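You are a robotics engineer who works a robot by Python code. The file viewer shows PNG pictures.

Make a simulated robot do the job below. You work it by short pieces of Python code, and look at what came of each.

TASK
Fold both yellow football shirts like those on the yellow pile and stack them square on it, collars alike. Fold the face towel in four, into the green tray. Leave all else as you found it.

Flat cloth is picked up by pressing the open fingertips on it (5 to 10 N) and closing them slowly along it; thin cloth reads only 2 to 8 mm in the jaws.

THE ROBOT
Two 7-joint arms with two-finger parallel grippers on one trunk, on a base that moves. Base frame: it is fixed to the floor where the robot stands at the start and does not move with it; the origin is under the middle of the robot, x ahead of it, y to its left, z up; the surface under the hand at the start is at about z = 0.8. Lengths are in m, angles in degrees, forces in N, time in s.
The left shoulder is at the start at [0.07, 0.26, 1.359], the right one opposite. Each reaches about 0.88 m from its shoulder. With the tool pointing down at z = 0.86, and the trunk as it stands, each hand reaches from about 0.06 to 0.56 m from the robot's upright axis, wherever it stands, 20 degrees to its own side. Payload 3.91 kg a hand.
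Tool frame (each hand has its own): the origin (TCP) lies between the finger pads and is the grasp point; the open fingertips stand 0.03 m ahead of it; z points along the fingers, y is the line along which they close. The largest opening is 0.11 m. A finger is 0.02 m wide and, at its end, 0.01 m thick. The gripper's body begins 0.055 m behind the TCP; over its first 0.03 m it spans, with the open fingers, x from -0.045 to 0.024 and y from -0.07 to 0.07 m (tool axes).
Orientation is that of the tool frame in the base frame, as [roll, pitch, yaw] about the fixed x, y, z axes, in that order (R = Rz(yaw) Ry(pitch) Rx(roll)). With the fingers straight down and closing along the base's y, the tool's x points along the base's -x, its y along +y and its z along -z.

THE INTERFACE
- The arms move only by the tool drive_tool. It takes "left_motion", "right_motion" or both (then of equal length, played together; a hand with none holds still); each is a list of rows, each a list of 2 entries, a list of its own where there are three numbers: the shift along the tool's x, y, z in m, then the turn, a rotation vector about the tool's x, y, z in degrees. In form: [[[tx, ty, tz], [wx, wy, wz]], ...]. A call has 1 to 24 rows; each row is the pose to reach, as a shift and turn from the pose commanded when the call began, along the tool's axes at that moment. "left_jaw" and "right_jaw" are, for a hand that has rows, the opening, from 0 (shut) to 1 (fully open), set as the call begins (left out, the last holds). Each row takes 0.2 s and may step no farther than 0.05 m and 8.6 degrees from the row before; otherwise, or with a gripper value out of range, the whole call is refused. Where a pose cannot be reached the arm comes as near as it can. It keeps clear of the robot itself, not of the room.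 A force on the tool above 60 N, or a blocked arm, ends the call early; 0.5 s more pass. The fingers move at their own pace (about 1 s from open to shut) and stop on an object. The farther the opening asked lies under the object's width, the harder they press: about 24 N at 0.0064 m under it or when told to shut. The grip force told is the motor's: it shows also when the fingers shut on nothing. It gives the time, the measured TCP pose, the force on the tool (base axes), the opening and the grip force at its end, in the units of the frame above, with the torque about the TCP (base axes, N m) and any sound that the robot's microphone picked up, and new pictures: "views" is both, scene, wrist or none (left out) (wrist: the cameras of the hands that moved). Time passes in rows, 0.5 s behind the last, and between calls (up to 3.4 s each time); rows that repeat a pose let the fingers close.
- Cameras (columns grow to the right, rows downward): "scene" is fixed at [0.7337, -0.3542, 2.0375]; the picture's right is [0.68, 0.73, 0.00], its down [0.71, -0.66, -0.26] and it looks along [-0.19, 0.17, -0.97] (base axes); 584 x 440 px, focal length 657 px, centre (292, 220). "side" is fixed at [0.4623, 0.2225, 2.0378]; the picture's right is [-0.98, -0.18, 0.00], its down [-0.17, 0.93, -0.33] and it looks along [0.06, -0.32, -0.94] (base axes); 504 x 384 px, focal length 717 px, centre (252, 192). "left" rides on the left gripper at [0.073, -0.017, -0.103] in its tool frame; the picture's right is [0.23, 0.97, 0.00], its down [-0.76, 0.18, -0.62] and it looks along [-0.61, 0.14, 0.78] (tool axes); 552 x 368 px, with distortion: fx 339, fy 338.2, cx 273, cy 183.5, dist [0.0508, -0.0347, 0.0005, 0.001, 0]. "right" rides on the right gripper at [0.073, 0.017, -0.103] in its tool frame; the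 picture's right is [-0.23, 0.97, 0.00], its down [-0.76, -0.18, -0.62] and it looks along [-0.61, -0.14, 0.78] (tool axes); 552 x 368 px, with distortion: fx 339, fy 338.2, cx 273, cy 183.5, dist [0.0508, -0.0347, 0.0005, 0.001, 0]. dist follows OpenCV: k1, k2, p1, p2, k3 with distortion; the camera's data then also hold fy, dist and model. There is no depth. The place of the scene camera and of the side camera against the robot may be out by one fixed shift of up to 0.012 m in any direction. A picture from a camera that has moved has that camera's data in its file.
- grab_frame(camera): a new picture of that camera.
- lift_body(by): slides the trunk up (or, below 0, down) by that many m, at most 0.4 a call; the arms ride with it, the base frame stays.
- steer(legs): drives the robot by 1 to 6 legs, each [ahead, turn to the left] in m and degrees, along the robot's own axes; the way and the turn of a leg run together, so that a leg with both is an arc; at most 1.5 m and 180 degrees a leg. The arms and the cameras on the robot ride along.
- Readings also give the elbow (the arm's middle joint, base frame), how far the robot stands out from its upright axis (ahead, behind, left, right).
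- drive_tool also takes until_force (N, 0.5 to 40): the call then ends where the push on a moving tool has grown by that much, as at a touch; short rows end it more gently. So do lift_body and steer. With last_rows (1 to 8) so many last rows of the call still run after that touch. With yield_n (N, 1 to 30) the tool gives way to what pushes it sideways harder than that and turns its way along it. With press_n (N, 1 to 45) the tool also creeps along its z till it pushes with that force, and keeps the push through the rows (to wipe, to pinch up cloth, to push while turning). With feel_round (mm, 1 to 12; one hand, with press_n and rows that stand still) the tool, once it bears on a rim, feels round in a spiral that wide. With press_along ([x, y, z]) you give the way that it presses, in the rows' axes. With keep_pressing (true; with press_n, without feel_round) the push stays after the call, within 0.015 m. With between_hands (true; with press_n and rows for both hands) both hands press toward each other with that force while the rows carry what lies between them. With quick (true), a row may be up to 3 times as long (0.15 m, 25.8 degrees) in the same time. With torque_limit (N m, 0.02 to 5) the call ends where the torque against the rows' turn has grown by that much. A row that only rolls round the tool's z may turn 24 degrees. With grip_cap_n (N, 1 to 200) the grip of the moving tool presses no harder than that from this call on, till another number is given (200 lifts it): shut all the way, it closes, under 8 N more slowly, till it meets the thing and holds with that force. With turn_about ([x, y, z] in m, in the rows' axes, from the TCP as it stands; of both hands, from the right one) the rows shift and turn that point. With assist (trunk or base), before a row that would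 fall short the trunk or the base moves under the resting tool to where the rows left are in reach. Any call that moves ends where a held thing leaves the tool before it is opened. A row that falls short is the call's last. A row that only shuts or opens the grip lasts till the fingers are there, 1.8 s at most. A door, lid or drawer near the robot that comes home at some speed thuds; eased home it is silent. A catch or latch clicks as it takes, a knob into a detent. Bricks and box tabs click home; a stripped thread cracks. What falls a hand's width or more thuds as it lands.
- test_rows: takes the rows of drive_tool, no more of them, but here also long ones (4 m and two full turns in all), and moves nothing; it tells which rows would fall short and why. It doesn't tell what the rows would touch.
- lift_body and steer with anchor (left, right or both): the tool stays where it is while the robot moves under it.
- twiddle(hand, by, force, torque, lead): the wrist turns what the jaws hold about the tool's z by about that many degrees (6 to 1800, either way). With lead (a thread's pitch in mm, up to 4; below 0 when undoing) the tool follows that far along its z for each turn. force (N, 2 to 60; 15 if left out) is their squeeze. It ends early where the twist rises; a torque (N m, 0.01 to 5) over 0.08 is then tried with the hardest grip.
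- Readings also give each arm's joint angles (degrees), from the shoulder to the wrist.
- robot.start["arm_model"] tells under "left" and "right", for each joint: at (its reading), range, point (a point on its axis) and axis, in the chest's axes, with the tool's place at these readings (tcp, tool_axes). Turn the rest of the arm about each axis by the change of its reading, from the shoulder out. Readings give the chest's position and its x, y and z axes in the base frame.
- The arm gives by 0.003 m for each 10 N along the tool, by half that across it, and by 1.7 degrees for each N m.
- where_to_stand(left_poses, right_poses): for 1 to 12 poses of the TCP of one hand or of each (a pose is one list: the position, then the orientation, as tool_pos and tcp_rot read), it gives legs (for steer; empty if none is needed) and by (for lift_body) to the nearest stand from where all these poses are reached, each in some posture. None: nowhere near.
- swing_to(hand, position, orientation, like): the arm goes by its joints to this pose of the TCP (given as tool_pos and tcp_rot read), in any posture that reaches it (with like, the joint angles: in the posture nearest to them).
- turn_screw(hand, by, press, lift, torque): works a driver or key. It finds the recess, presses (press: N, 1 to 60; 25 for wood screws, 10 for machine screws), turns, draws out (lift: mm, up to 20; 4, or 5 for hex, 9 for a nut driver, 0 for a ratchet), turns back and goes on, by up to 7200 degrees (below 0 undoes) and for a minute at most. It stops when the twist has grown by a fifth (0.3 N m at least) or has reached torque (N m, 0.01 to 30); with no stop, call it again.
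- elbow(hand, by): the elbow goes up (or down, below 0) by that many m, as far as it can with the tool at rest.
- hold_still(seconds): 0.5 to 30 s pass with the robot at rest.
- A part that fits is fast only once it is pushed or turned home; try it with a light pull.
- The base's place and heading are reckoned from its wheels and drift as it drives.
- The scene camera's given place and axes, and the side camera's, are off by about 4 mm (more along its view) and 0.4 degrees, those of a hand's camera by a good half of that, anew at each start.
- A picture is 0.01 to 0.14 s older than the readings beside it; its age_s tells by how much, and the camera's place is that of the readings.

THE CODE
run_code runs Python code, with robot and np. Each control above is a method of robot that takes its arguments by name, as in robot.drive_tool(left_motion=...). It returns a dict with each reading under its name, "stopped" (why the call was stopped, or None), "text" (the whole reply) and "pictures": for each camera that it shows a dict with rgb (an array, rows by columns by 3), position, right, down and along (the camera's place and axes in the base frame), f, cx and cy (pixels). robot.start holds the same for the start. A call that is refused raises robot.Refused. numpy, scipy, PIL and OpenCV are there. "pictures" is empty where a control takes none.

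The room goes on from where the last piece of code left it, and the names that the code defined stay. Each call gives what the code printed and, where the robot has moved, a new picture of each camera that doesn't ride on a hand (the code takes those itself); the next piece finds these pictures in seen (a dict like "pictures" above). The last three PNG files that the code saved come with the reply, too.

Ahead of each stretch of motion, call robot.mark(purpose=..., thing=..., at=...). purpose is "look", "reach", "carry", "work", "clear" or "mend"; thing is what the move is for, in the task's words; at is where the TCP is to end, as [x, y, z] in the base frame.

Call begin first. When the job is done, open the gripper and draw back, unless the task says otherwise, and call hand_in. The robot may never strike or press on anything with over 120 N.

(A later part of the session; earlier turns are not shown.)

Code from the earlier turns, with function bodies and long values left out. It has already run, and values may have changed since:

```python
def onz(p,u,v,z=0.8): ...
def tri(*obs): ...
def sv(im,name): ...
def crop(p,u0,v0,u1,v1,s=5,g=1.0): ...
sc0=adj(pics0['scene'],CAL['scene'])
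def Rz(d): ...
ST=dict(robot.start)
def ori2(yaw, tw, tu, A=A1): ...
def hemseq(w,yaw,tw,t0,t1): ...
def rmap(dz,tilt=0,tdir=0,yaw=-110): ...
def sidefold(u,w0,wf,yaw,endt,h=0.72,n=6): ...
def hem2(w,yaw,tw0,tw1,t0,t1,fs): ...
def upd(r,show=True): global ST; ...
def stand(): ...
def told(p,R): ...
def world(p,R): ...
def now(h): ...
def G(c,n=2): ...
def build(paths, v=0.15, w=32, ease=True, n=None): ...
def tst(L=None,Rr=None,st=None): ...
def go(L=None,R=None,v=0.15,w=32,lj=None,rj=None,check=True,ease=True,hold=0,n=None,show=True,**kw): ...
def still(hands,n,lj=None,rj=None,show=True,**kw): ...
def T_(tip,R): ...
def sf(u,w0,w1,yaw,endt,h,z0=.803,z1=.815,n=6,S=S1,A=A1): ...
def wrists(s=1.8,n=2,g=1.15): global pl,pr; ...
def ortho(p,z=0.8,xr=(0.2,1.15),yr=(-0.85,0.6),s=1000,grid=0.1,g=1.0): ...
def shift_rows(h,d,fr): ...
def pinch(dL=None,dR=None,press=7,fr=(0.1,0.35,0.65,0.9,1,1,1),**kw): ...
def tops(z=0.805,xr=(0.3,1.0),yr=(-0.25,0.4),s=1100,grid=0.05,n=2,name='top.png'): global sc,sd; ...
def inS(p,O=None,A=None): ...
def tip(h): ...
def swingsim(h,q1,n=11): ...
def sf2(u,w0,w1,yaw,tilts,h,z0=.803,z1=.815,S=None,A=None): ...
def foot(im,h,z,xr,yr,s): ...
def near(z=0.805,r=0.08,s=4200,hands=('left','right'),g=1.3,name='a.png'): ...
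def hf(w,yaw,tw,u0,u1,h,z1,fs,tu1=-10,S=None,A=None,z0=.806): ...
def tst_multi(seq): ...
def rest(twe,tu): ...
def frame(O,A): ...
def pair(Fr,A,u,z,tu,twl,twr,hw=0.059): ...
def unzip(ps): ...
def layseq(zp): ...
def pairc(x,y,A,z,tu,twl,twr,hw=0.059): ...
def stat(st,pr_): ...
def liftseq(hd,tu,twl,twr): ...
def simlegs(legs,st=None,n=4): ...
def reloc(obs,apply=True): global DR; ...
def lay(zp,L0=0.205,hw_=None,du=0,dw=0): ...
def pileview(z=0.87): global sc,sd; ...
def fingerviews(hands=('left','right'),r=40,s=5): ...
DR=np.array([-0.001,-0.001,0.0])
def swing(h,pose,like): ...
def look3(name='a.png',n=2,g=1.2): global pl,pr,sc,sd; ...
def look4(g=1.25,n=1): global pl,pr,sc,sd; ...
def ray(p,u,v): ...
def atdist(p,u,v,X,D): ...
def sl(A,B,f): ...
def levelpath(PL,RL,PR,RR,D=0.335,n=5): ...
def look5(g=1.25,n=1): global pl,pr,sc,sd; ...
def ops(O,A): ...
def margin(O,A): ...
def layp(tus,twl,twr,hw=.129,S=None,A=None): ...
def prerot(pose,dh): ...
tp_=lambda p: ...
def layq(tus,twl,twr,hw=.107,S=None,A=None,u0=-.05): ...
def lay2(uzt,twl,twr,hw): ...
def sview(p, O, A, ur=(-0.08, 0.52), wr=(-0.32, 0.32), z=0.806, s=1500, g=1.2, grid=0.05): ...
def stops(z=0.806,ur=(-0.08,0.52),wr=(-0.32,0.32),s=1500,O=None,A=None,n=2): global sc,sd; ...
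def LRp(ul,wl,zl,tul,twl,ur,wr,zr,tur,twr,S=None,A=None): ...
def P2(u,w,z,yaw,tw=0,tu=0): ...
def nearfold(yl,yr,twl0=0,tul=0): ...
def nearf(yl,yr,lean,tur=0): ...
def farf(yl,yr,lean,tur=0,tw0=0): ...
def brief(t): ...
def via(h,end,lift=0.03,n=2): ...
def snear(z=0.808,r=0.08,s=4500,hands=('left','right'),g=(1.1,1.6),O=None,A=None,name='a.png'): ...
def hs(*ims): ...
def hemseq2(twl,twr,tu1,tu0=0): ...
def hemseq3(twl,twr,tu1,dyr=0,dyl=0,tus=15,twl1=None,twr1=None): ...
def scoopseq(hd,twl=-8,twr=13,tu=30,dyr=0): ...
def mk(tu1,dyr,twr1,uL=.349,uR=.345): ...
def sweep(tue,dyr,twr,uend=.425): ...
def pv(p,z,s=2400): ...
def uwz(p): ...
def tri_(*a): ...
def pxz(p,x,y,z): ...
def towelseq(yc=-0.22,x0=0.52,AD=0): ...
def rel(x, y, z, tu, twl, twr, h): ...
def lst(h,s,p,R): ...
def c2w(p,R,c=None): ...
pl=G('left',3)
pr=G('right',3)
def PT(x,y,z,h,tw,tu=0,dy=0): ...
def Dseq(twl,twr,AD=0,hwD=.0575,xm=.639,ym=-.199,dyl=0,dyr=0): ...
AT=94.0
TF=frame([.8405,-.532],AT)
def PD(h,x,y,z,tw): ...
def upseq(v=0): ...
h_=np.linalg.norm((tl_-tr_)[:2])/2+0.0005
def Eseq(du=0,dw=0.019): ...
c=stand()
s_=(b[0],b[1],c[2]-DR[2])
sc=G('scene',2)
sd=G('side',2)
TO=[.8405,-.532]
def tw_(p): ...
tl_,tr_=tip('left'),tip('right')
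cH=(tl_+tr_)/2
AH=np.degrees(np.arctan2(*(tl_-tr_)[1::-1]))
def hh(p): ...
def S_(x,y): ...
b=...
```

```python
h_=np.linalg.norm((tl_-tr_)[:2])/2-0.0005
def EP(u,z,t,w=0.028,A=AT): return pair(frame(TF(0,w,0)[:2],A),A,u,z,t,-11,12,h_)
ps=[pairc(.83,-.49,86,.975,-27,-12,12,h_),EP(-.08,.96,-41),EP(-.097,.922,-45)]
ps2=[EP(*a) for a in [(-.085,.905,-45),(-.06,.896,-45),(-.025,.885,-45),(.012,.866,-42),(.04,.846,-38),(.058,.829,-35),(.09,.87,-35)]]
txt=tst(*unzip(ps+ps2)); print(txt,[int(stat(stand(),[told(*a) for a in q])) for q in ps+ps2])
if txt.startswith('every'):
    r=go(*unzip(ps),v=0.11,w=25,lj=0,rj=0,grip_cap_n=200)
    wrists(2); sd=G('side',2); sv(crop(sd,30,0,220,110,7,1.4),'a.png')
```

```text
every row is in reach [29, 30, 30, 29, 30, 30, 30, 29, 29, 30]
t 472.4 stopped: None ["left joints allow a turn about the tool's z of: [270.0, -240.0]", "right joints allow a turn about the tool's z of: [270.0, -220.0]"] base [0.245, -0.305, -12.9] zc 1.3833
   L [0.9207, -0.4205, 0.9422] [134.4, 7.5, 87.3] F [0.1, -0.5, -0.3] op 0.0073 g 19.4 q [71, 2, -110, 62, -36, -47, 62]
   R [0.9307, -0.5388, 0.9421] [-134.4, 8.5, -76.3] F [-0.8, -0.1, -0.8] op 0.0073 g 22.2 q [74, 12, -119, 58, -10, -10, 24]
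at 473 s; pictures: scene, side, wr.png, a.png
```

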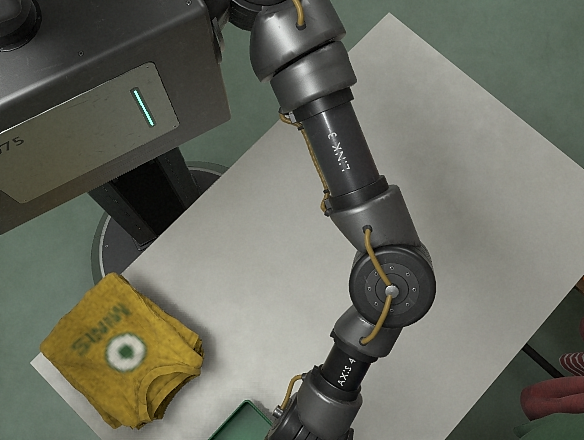

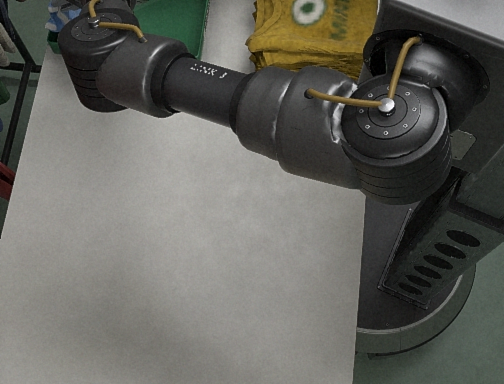

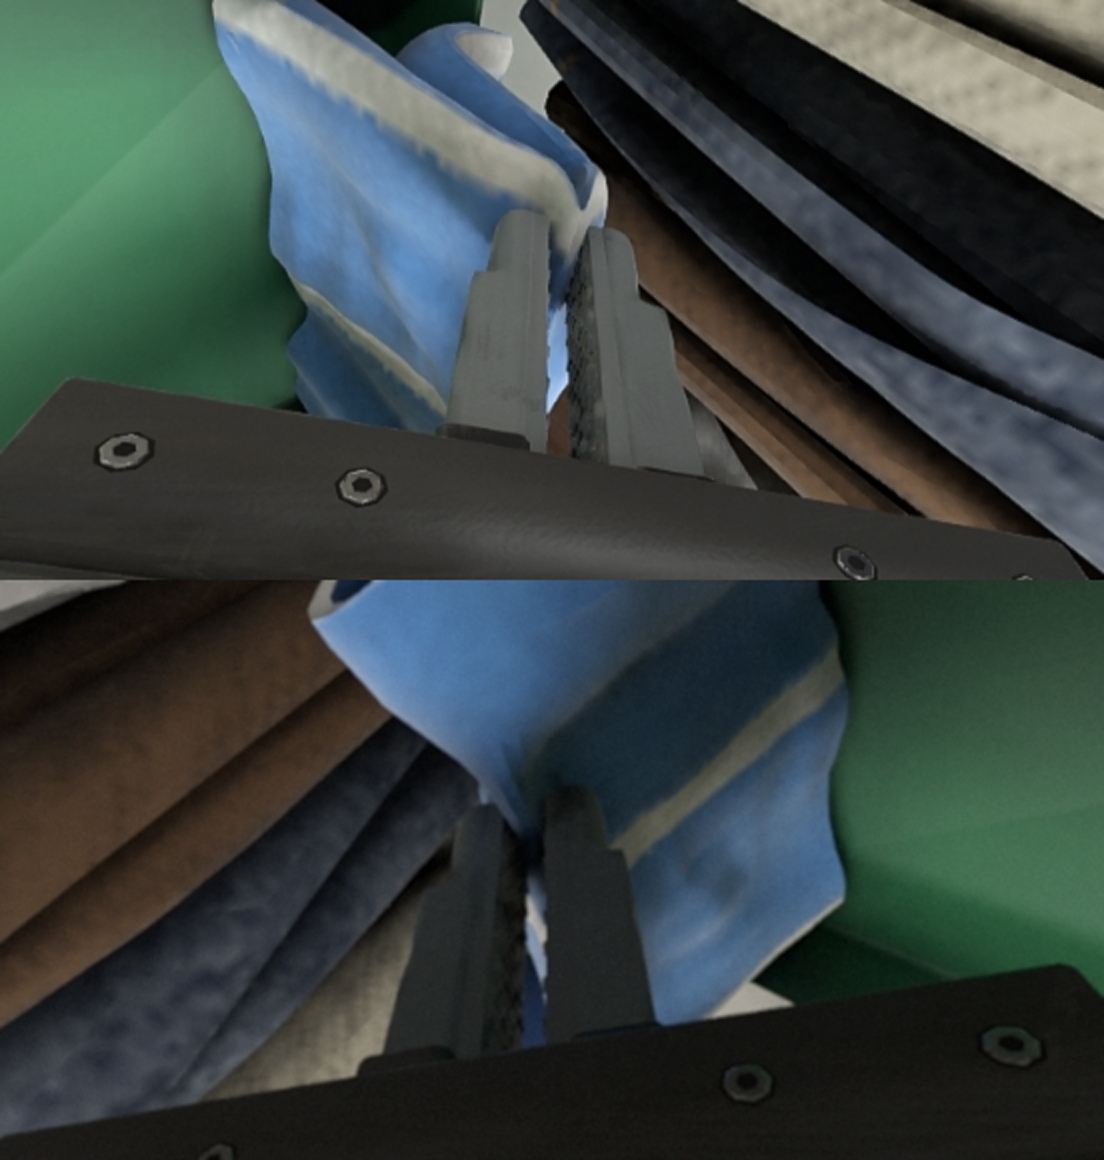

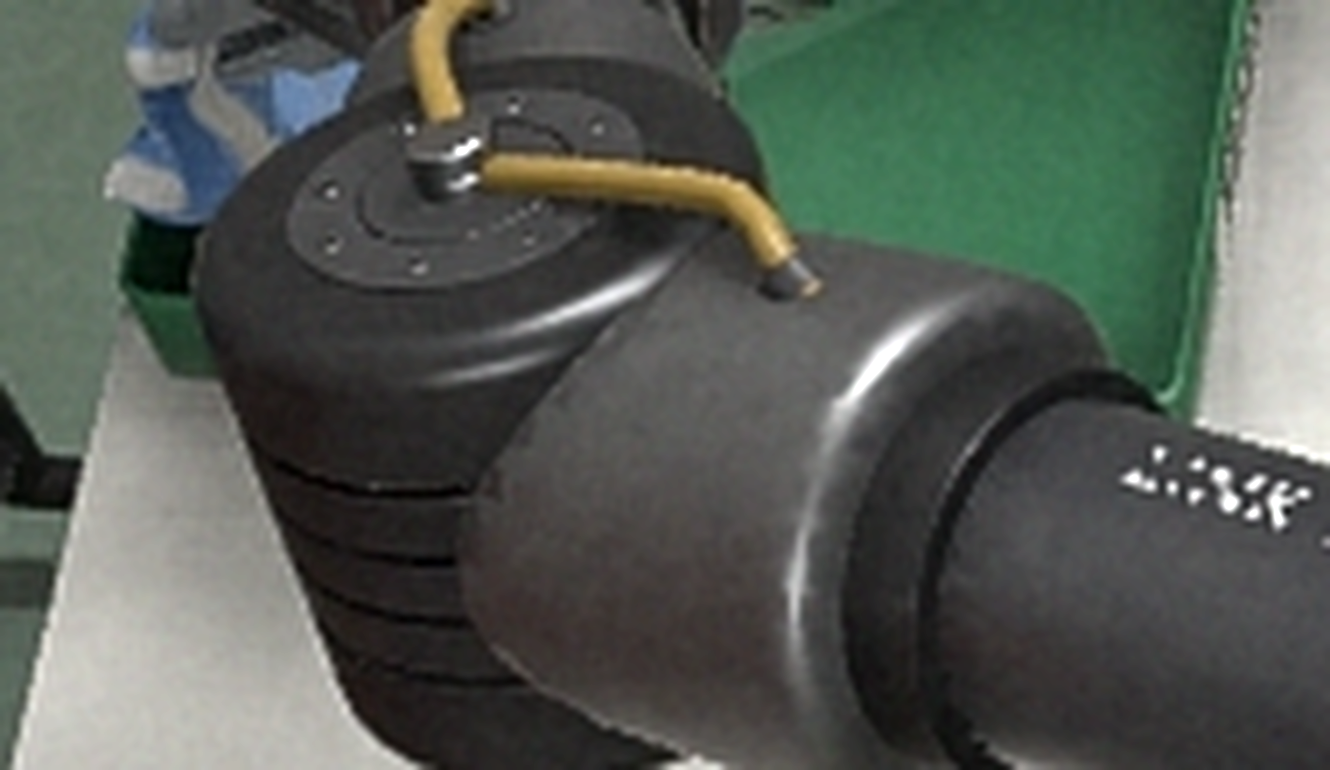

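```python
for nm,a,b in [('near half left corner',(pl,215/2,18/2),(pr,843/2,320/2)),('stripe end',(pl,298/2,286/2),(pr,840/2,82/2)),('far half left corner',(pl,490/2,50/2),(sd,30+140/7,185/7))]:
    r_=tri(a,b); print(nm,tw_(r_[0]),r_[1])
print(tw_(tip('left')),tw_(tip('right')))
for z in (.83,.85,.87,.89): print(z,'near half right',tw_(onz(pl,288/2,350/2,z)),'ridge end',tw_(onz(pr,312/2,40/2,z+.04)))
```

```text
near half left corner [-0.0752  0.0853  0.814 ] [0.0022, 0.0022]
stripe end [-0.0871 -0.0112  0.8183] [0.0043, 0.0043]
far half left corner [-0.1414  0.0846  0.8475] [0.0006, 0.0006]
[-0.0977  0.0812  0.9214] [-0.0969 -0.0256  0.9213]
0.83 near half right [-0.0802 -0.031   0.83  ] ridge end [-0.2708 -0.0215  0.87  ]
0.85 near half right [-0.0707 -0.0053  0.85  ] ridge end [-0.2263 -0.0388  0.89  ]
0.87 near half right [-0.0613  0.0205  0.87  ] ridge end [-0.1819 -0.056   0.91  ]
0.89 near half right [-0.0518  0.0462  0.89  ] ridge end [-0.1374 -0.0732  0.93  ]
at 473 s; pictures: none, as the robot has not moved
```

```python
ps=[EP(*a) for a in [(-.085,.913,-45),(-.055,.905,-45),(-.02,.892,-45),(.02,.868,-42)]]
r=go(*unzip(ps),v=0.07,w=20,lj=0,rj=0,grip_cap_n=200)
wrists(2); sd=G('side',2); sv(crop(sd,30,0,220,110,7,1.4),'a.png')
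```

```text
t 475.5 stopped: None ["left joints allow a turn about the tool's z of: [280.0, -240.0]", "right joints allow a turn about the tool's z of: [260.0, -210.0]"] base [0.245, -0.305, -12.9] zc 1.3818
   L [0.8042, -0.4308, 0.8904] [137.6, 8.3, 87.6] F [-0.3, 0.0, -0.7] op 0.0073 g 19.4 q [63, 2, -108, 74, -42, -61, 70]
   R [0.8153, -0.5492, 0.8894] [-137.2, 9.0, -76.8] F [-0.8, -0.2, -0.7] op 0.0073 g 21.4 q [70, 23, -122, 81, -3, -25, 21]
at 476 s; pictures: scene, side, wr.png, a.png
```

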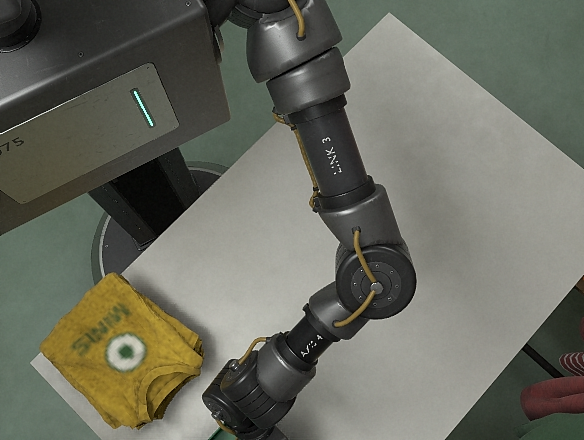

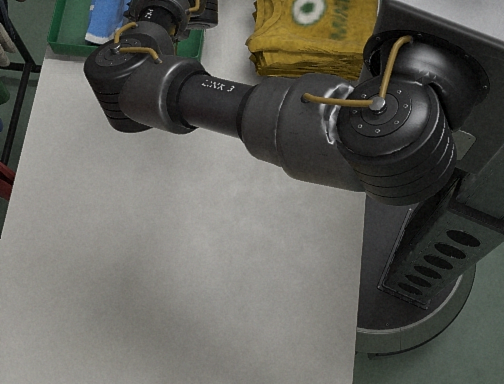

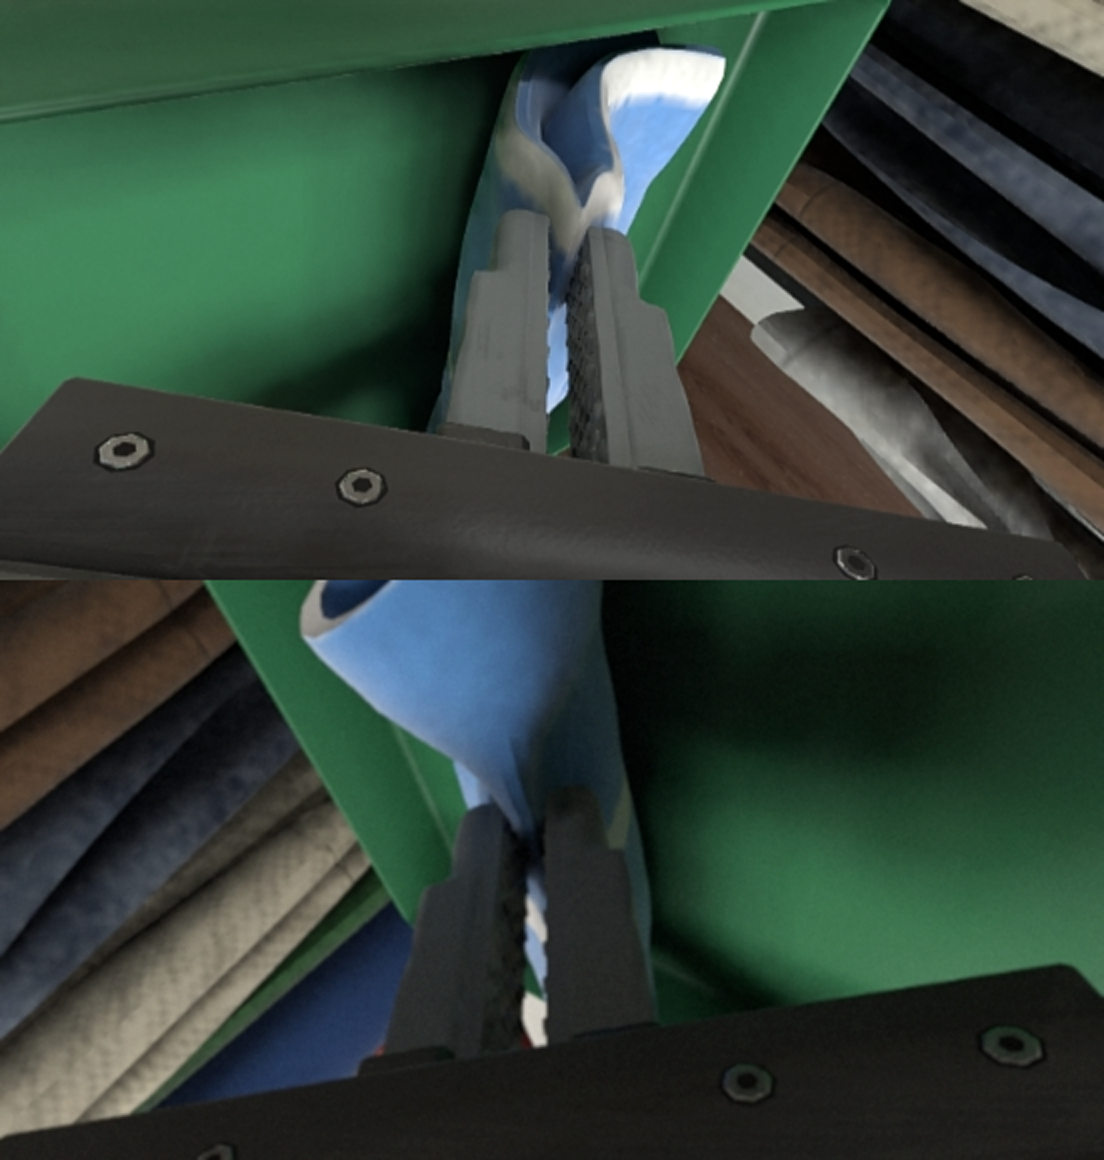

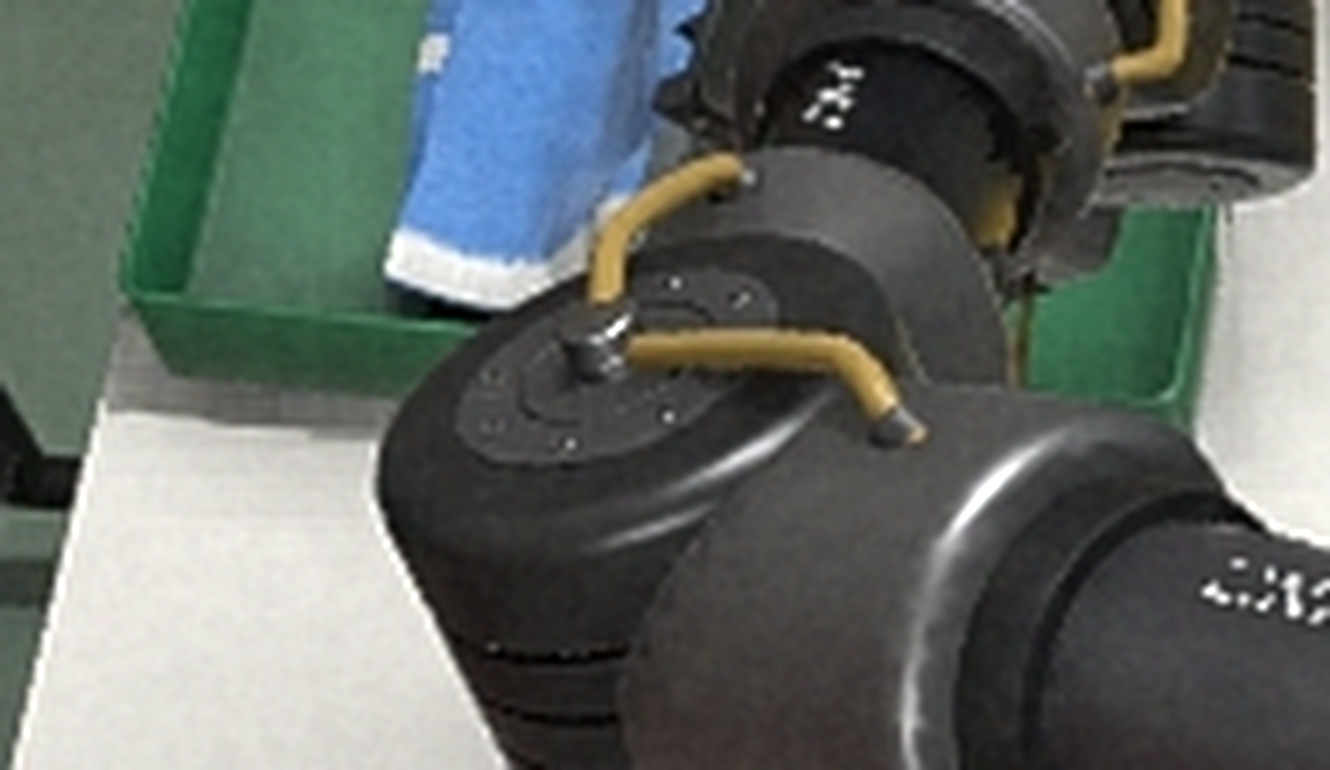

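```python
ps=[EP(*a) for a in [(.042,.850,-39),(.057,.833,-36)]]
r=go(*unzip(ps),v=0.06,w=20,lj=0,rj=0,grip_cap_n=200)
wrists(2); sd=G('side',2); sv(crop(sd,30,0,220,110,7,1.4),'a.png')
print(tw_(tip('left')),tw_(tip('right')))
```

```text
t 477.4 stopped: None ["left joints allow a turn about the tool's z of: [280.0, -230.0]", "right joints allow a turn about the tool's z of: [260.0, -210.0]"] base [0.245, -0.305, -12.9] zc 1.3835
   L [0.7699, -0.4331, 0.8568] [143.5, 8.9, 88.6] F [0.0, -1.0, -0.4] op 0.0073 g 19.3 q [60, 0, -108, 72, -42, -58, 72]
   R [0.7814, -0.5522, 0.8569] [-143.4, 9.6, -77.7] F [-0.9, 0.3, -0.7] op 0.0073 g 21.4 q [68, 23, -124, 81, -7, -23, 24]
[0.0572 0.0821 0.833 ] [ 0.0565 -0.0256  0.8332]
at 477 s; pictures: scene, side, wr.png, a.png
```

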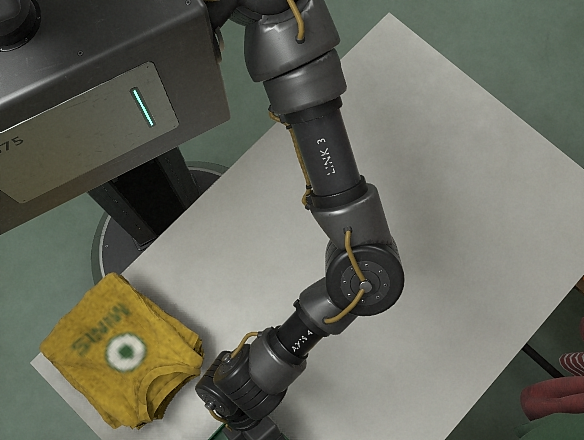

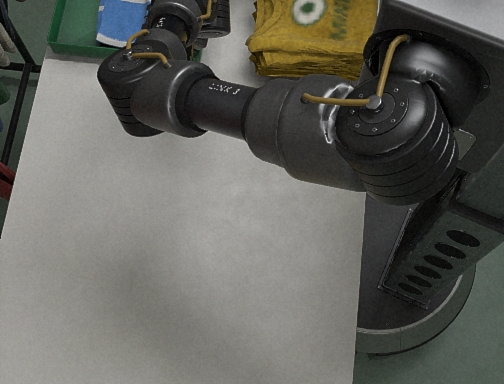

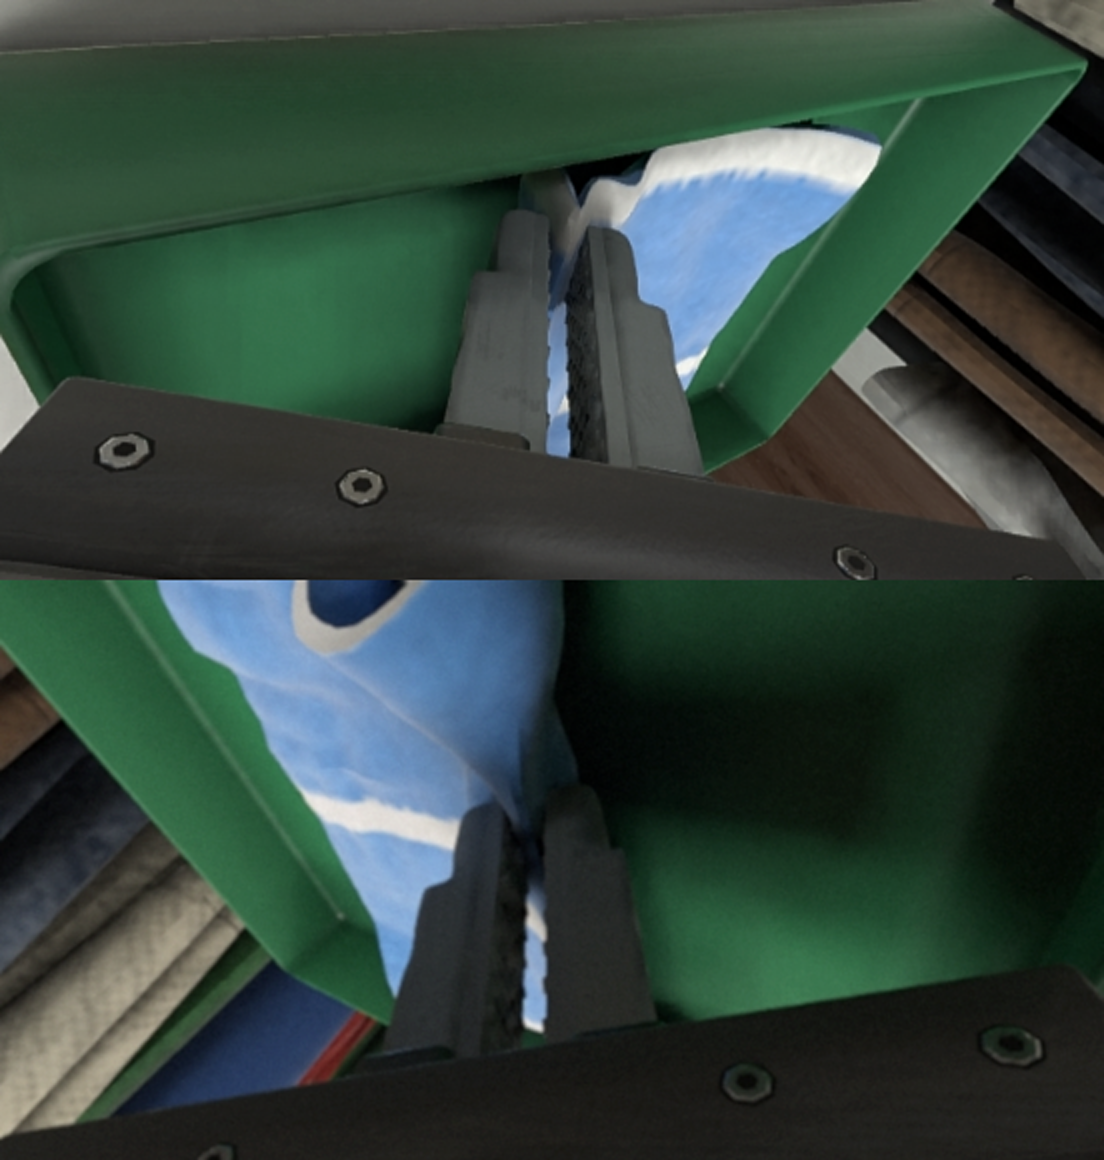

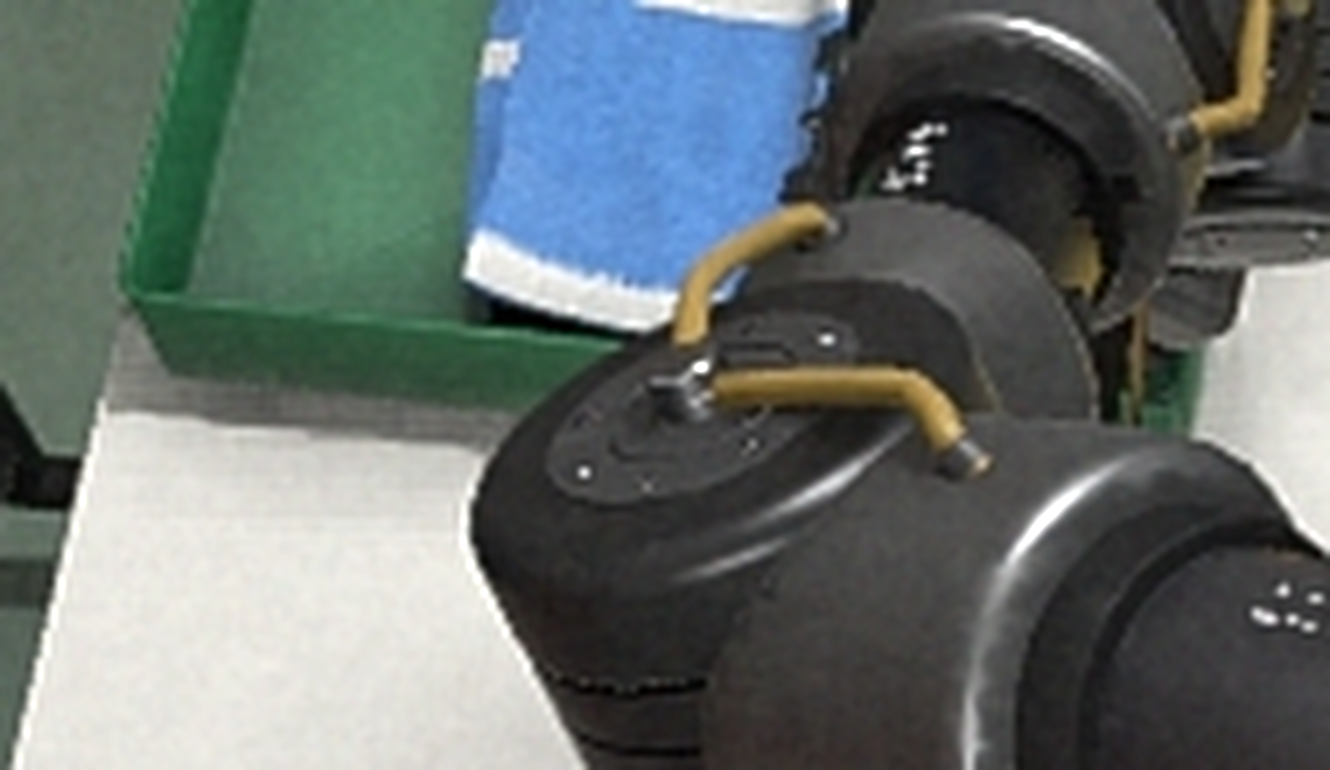

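```python
robot.mark(purpose='clear',thing='blue face towel in the green tray',at=[0.73,-0.51,0.93])
ps=[EP(*a) for a in [(.059,.835,-36),(.070,.838,-36),(.086,.850,-34),(.095,.885,-25)]]
txt=tst(*unzip(ps)); print(txt)
if txt.startswith('every'):
    r=go(*unzip(ps),v=0.05,w=20,lj=0.3,rj=0.3)
    wrists(2); sd=G('side',2); sv(crop(sd,30,0,220,110,7,1.4),'a.png')
```

```text
every row is in reach
t 480.1 stopped: None ["left joints allow a turn about the tool's z of: [290.0, -240.0]", "right joints allow a turn about the tool's z of: [220.0, -220.0]"] base [0.245, -0.305, -12.9] zc 1.3835
   L [0.7372, -0.4374, 0.9118] [154.5, 10.0, 90.5] F [0.2, 0.0, -0.4] op 0.0333 g 0.0 q [58, 3, -89, 82, -68, -56, 81]
   R [0.748, -0.5559, 0.9119] [-154.8, 10.8, -79.8] F [-0.4, -0.1, -0.7] op 0.033 g 0.1 q [77, 26, -122, 93, -26, -21, 37]
at 480 s; pictures: scene, side, wr.png, a.png
```

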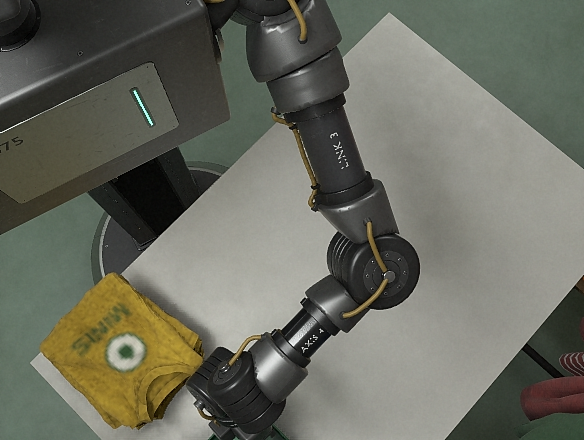

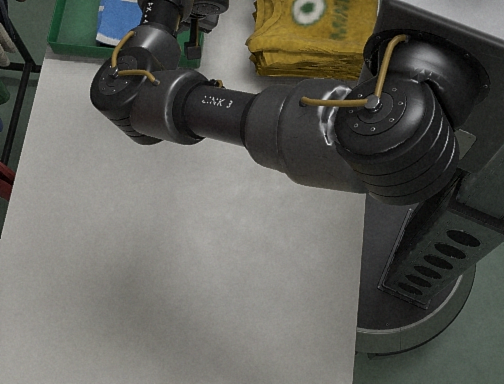

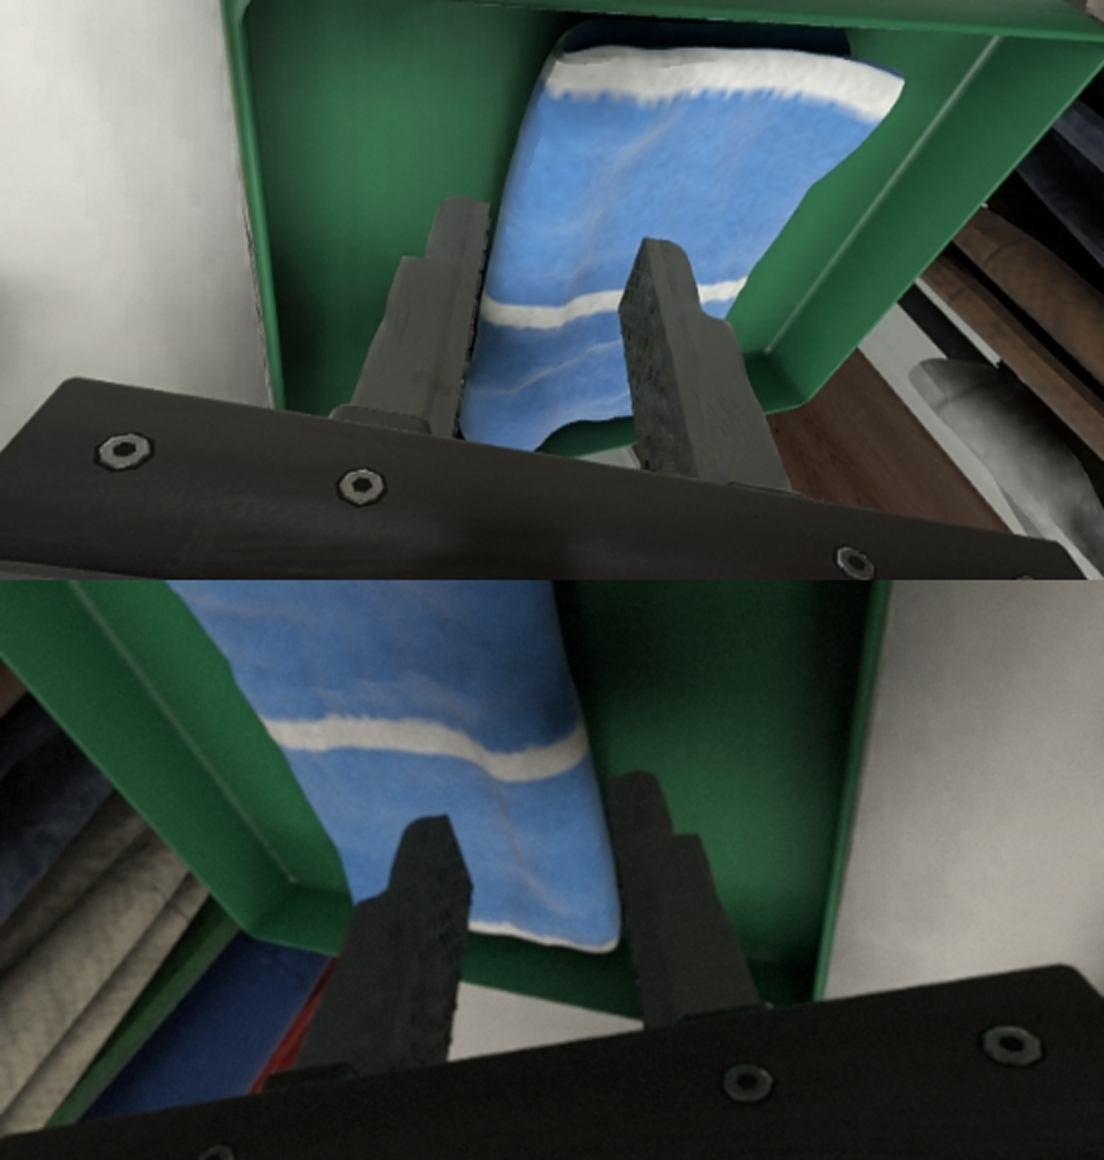

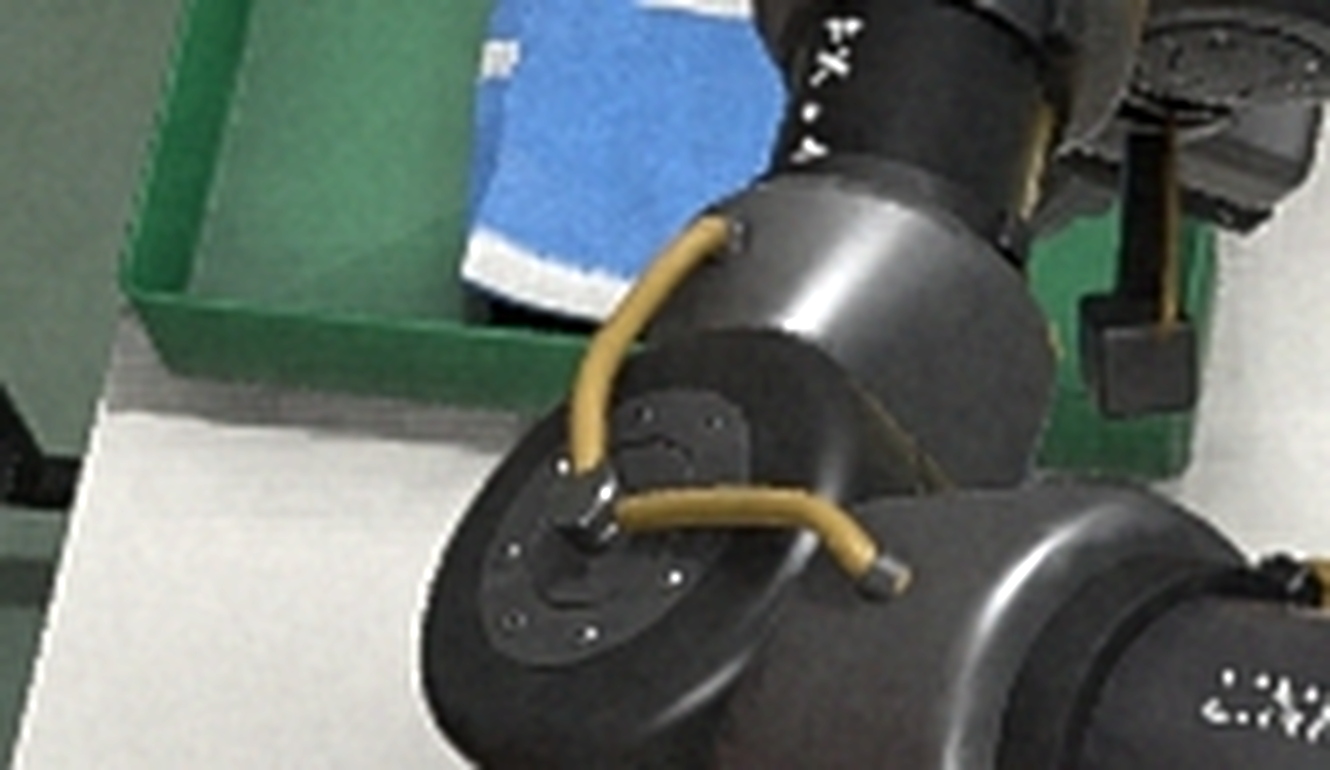

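```python
L=[T_(TF(.10,.11,.95),ori2(AT+180,-11,-22,AT)),T_(TF(.11,.17,1.06),ori2(AT+180,-11,-18,AT))]
R=[T_(TF(.10,-.06,.95),ori2(AT,10,-22,AT)),T_(TF(.10,-.12,1.06),ori2(AT,6,-18,AT))]
txt=tst(L,R); print(txt)
if txt.startswith('every'):
    robot.mark(purpose='clear',thing='blue face towel in the green tray',at=[0.72,-0.51,1.09])
    r=go(L,R,v=0.14,lj=1,rj=1)
    wrists(2,3)
    sv(np.hstack([sview(p,TO,AT,(-.18,.18),(-.15,.15),.815,2400,g) for p,g in ((pl,1.1),(pr,1.5))]),'top.png')
    sd=G('side',3); sv(crop(sd,30,0,220,110,7,1.4),'a.png')
```

```text
every row is in reach
t 482.5 stopped: None ["left joints allow a turn about the tool's z of: [300.0, -50.0]", "right joints allow a turn about the tool's z of: [130.0, -230.0]"] base [0.245, -0.305, -12.9] zc 1.3805
   L [0.7177, -0.349, 1.0878] [161.5, 10.6, 91.9] F [-0.2, -0.3, -0.1] op 0.1099 g 0.0 q [94, 11, -105, 119, -77, -24, 124]
   R [0.7536, -0.6465, 1.0885] [-161.7, 5.9, -82.7] F [-0.2, -0.1, -0.8] op 0.1099 g 0.0 q [102, 35, -119, 104, -50, -5, 48]
at 482 s; pictures: scene, side, wr.png, top.png, a.png
```

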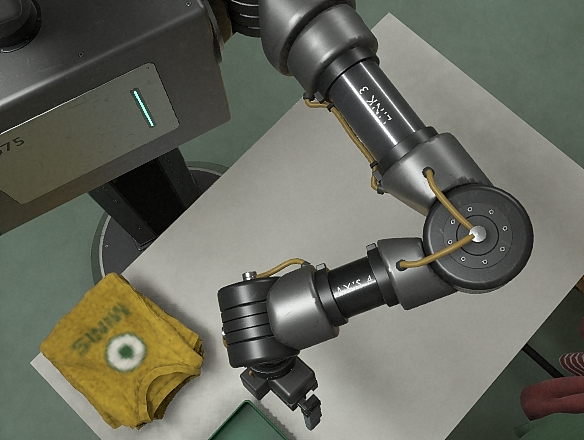

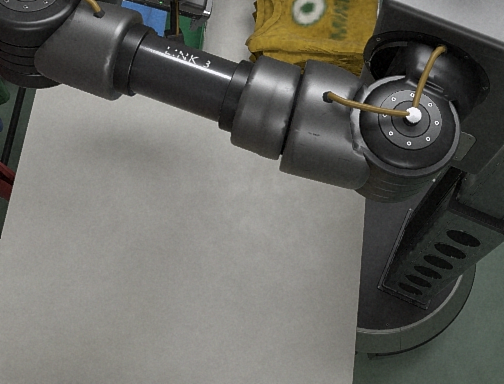

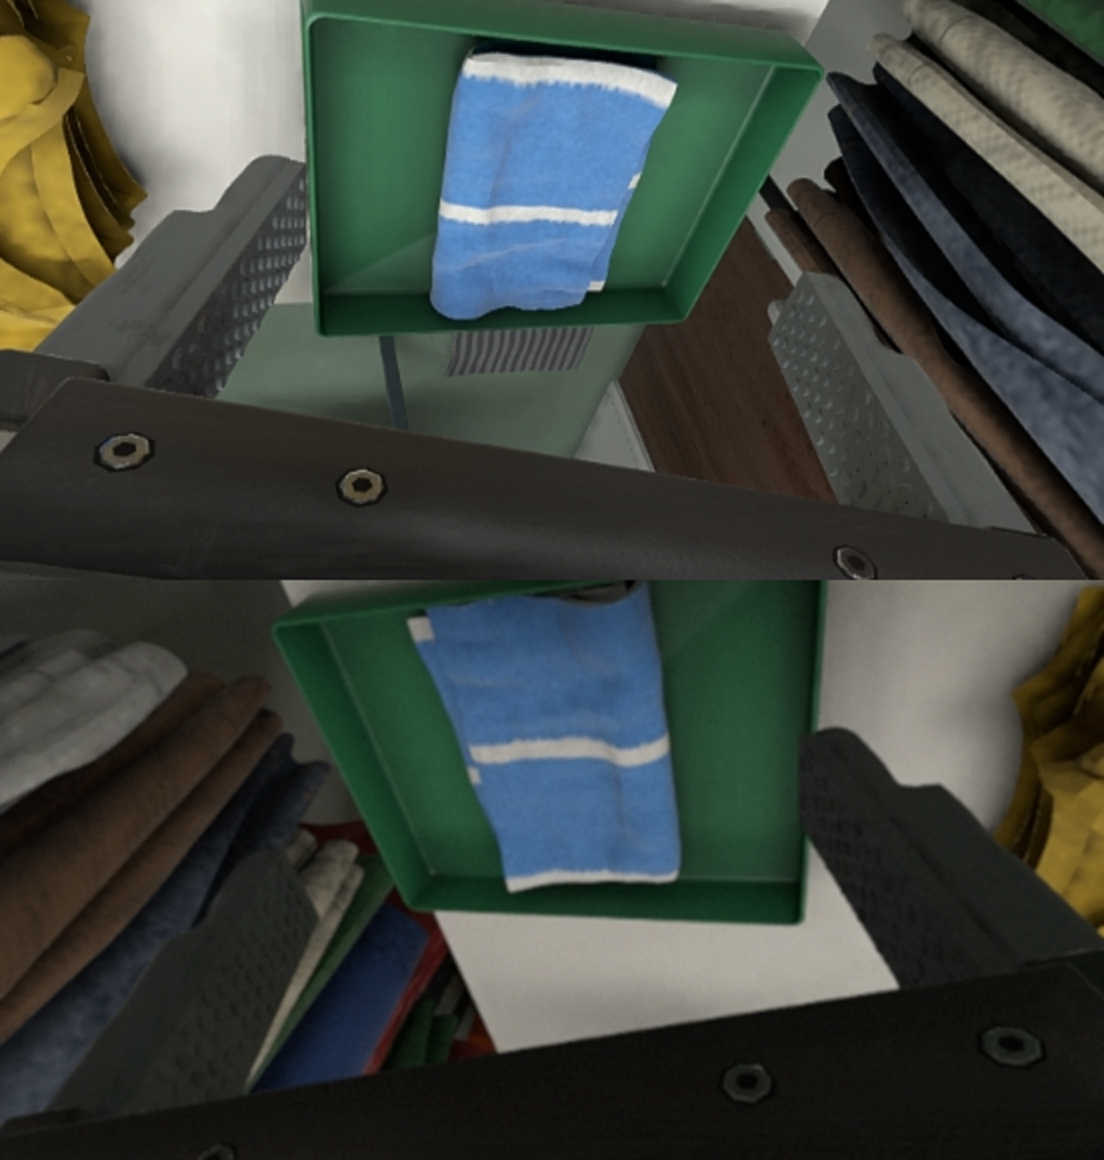

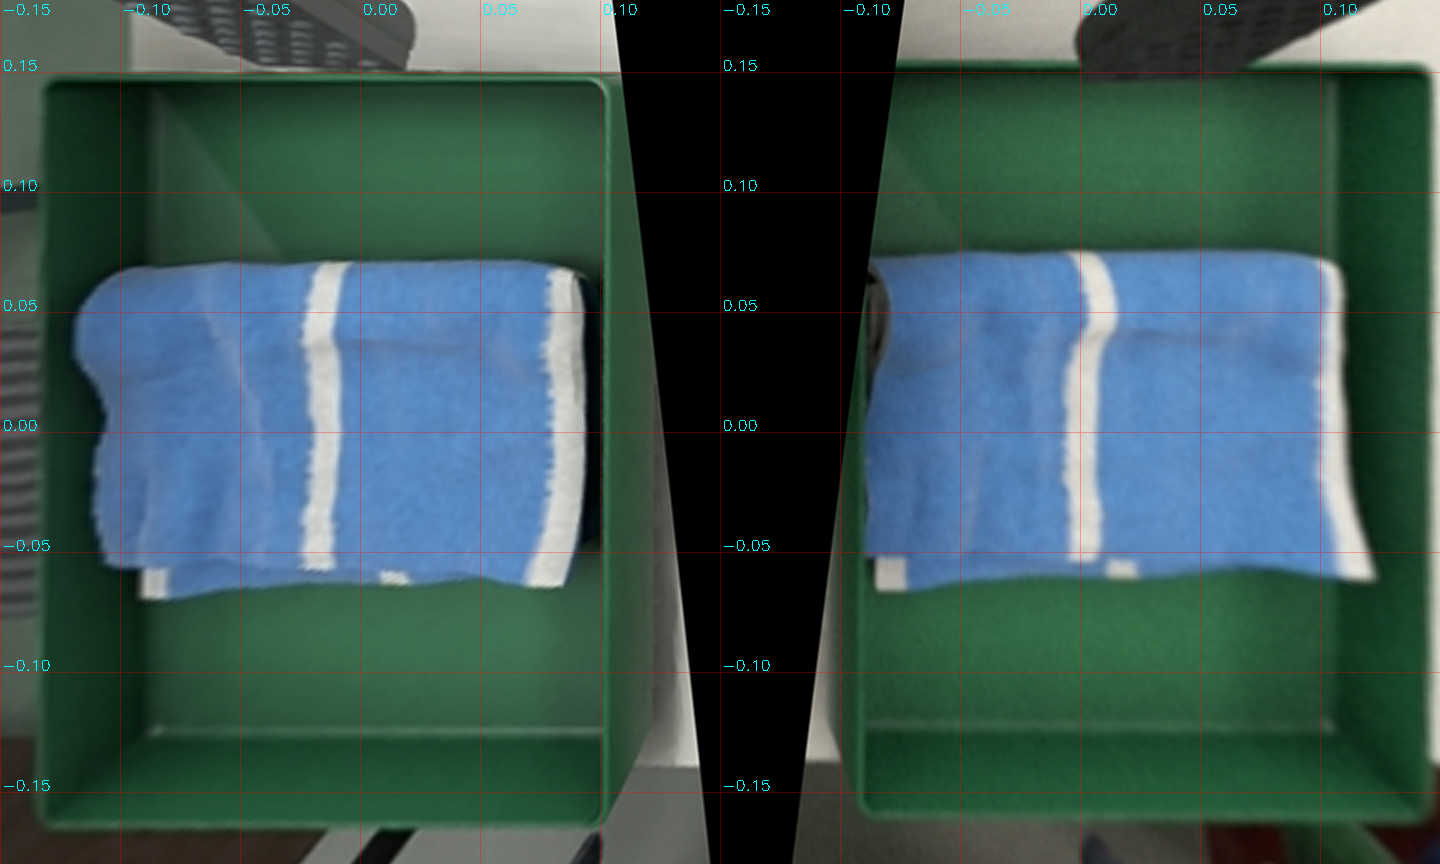

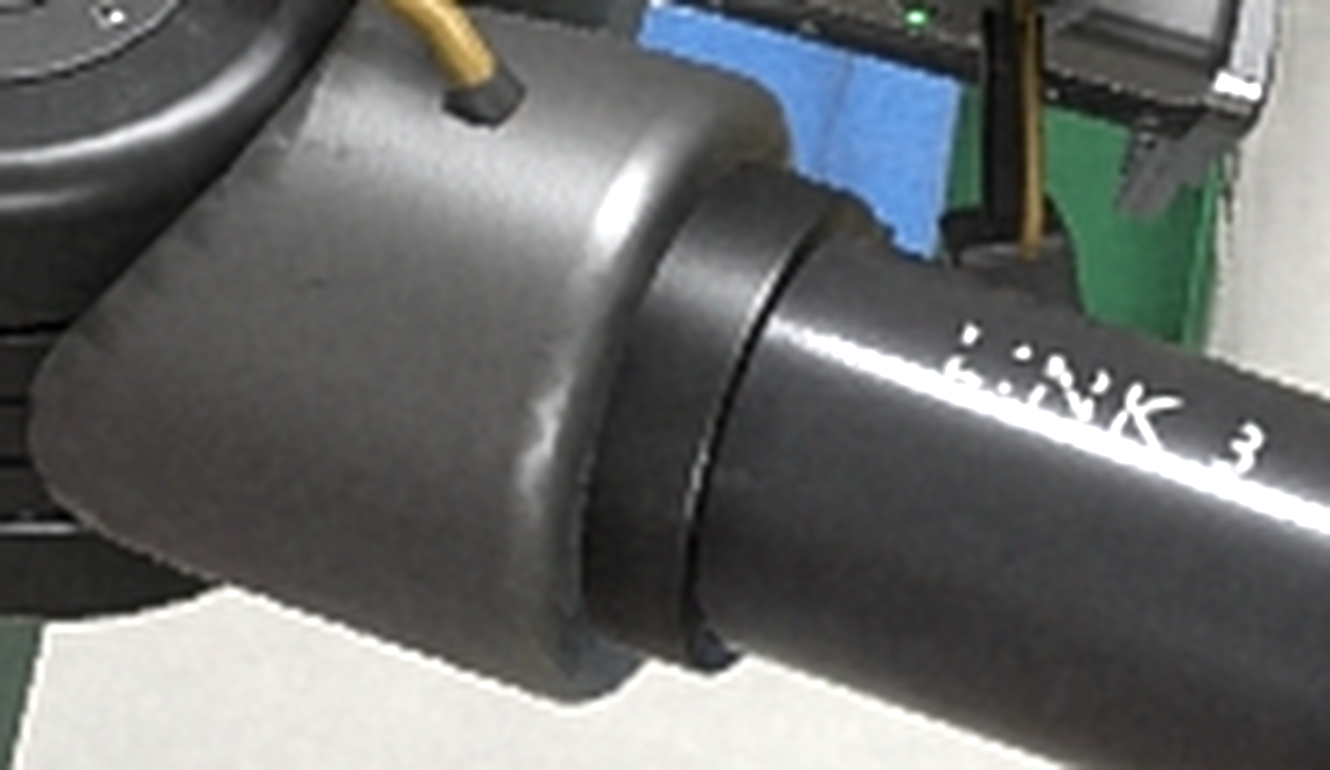

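```python
pileview(0.90)
sc=G('scene',4)
sv(np.hstack([crop(sc0,20,250,320,440,3.2,1.2),crop(sc,20,250,320,440,3.2,1.2)]),'a.png')
print(ST['left_opening'],ST['right_opening'],tip('left'),tip('right'))
```

```text
0.1099 0.1099 [ 0.7192 -0.3695  1.0598] [ 0.7485 -0.6587  1.0602]
at 482 s; pictures: top.png, a.png
```

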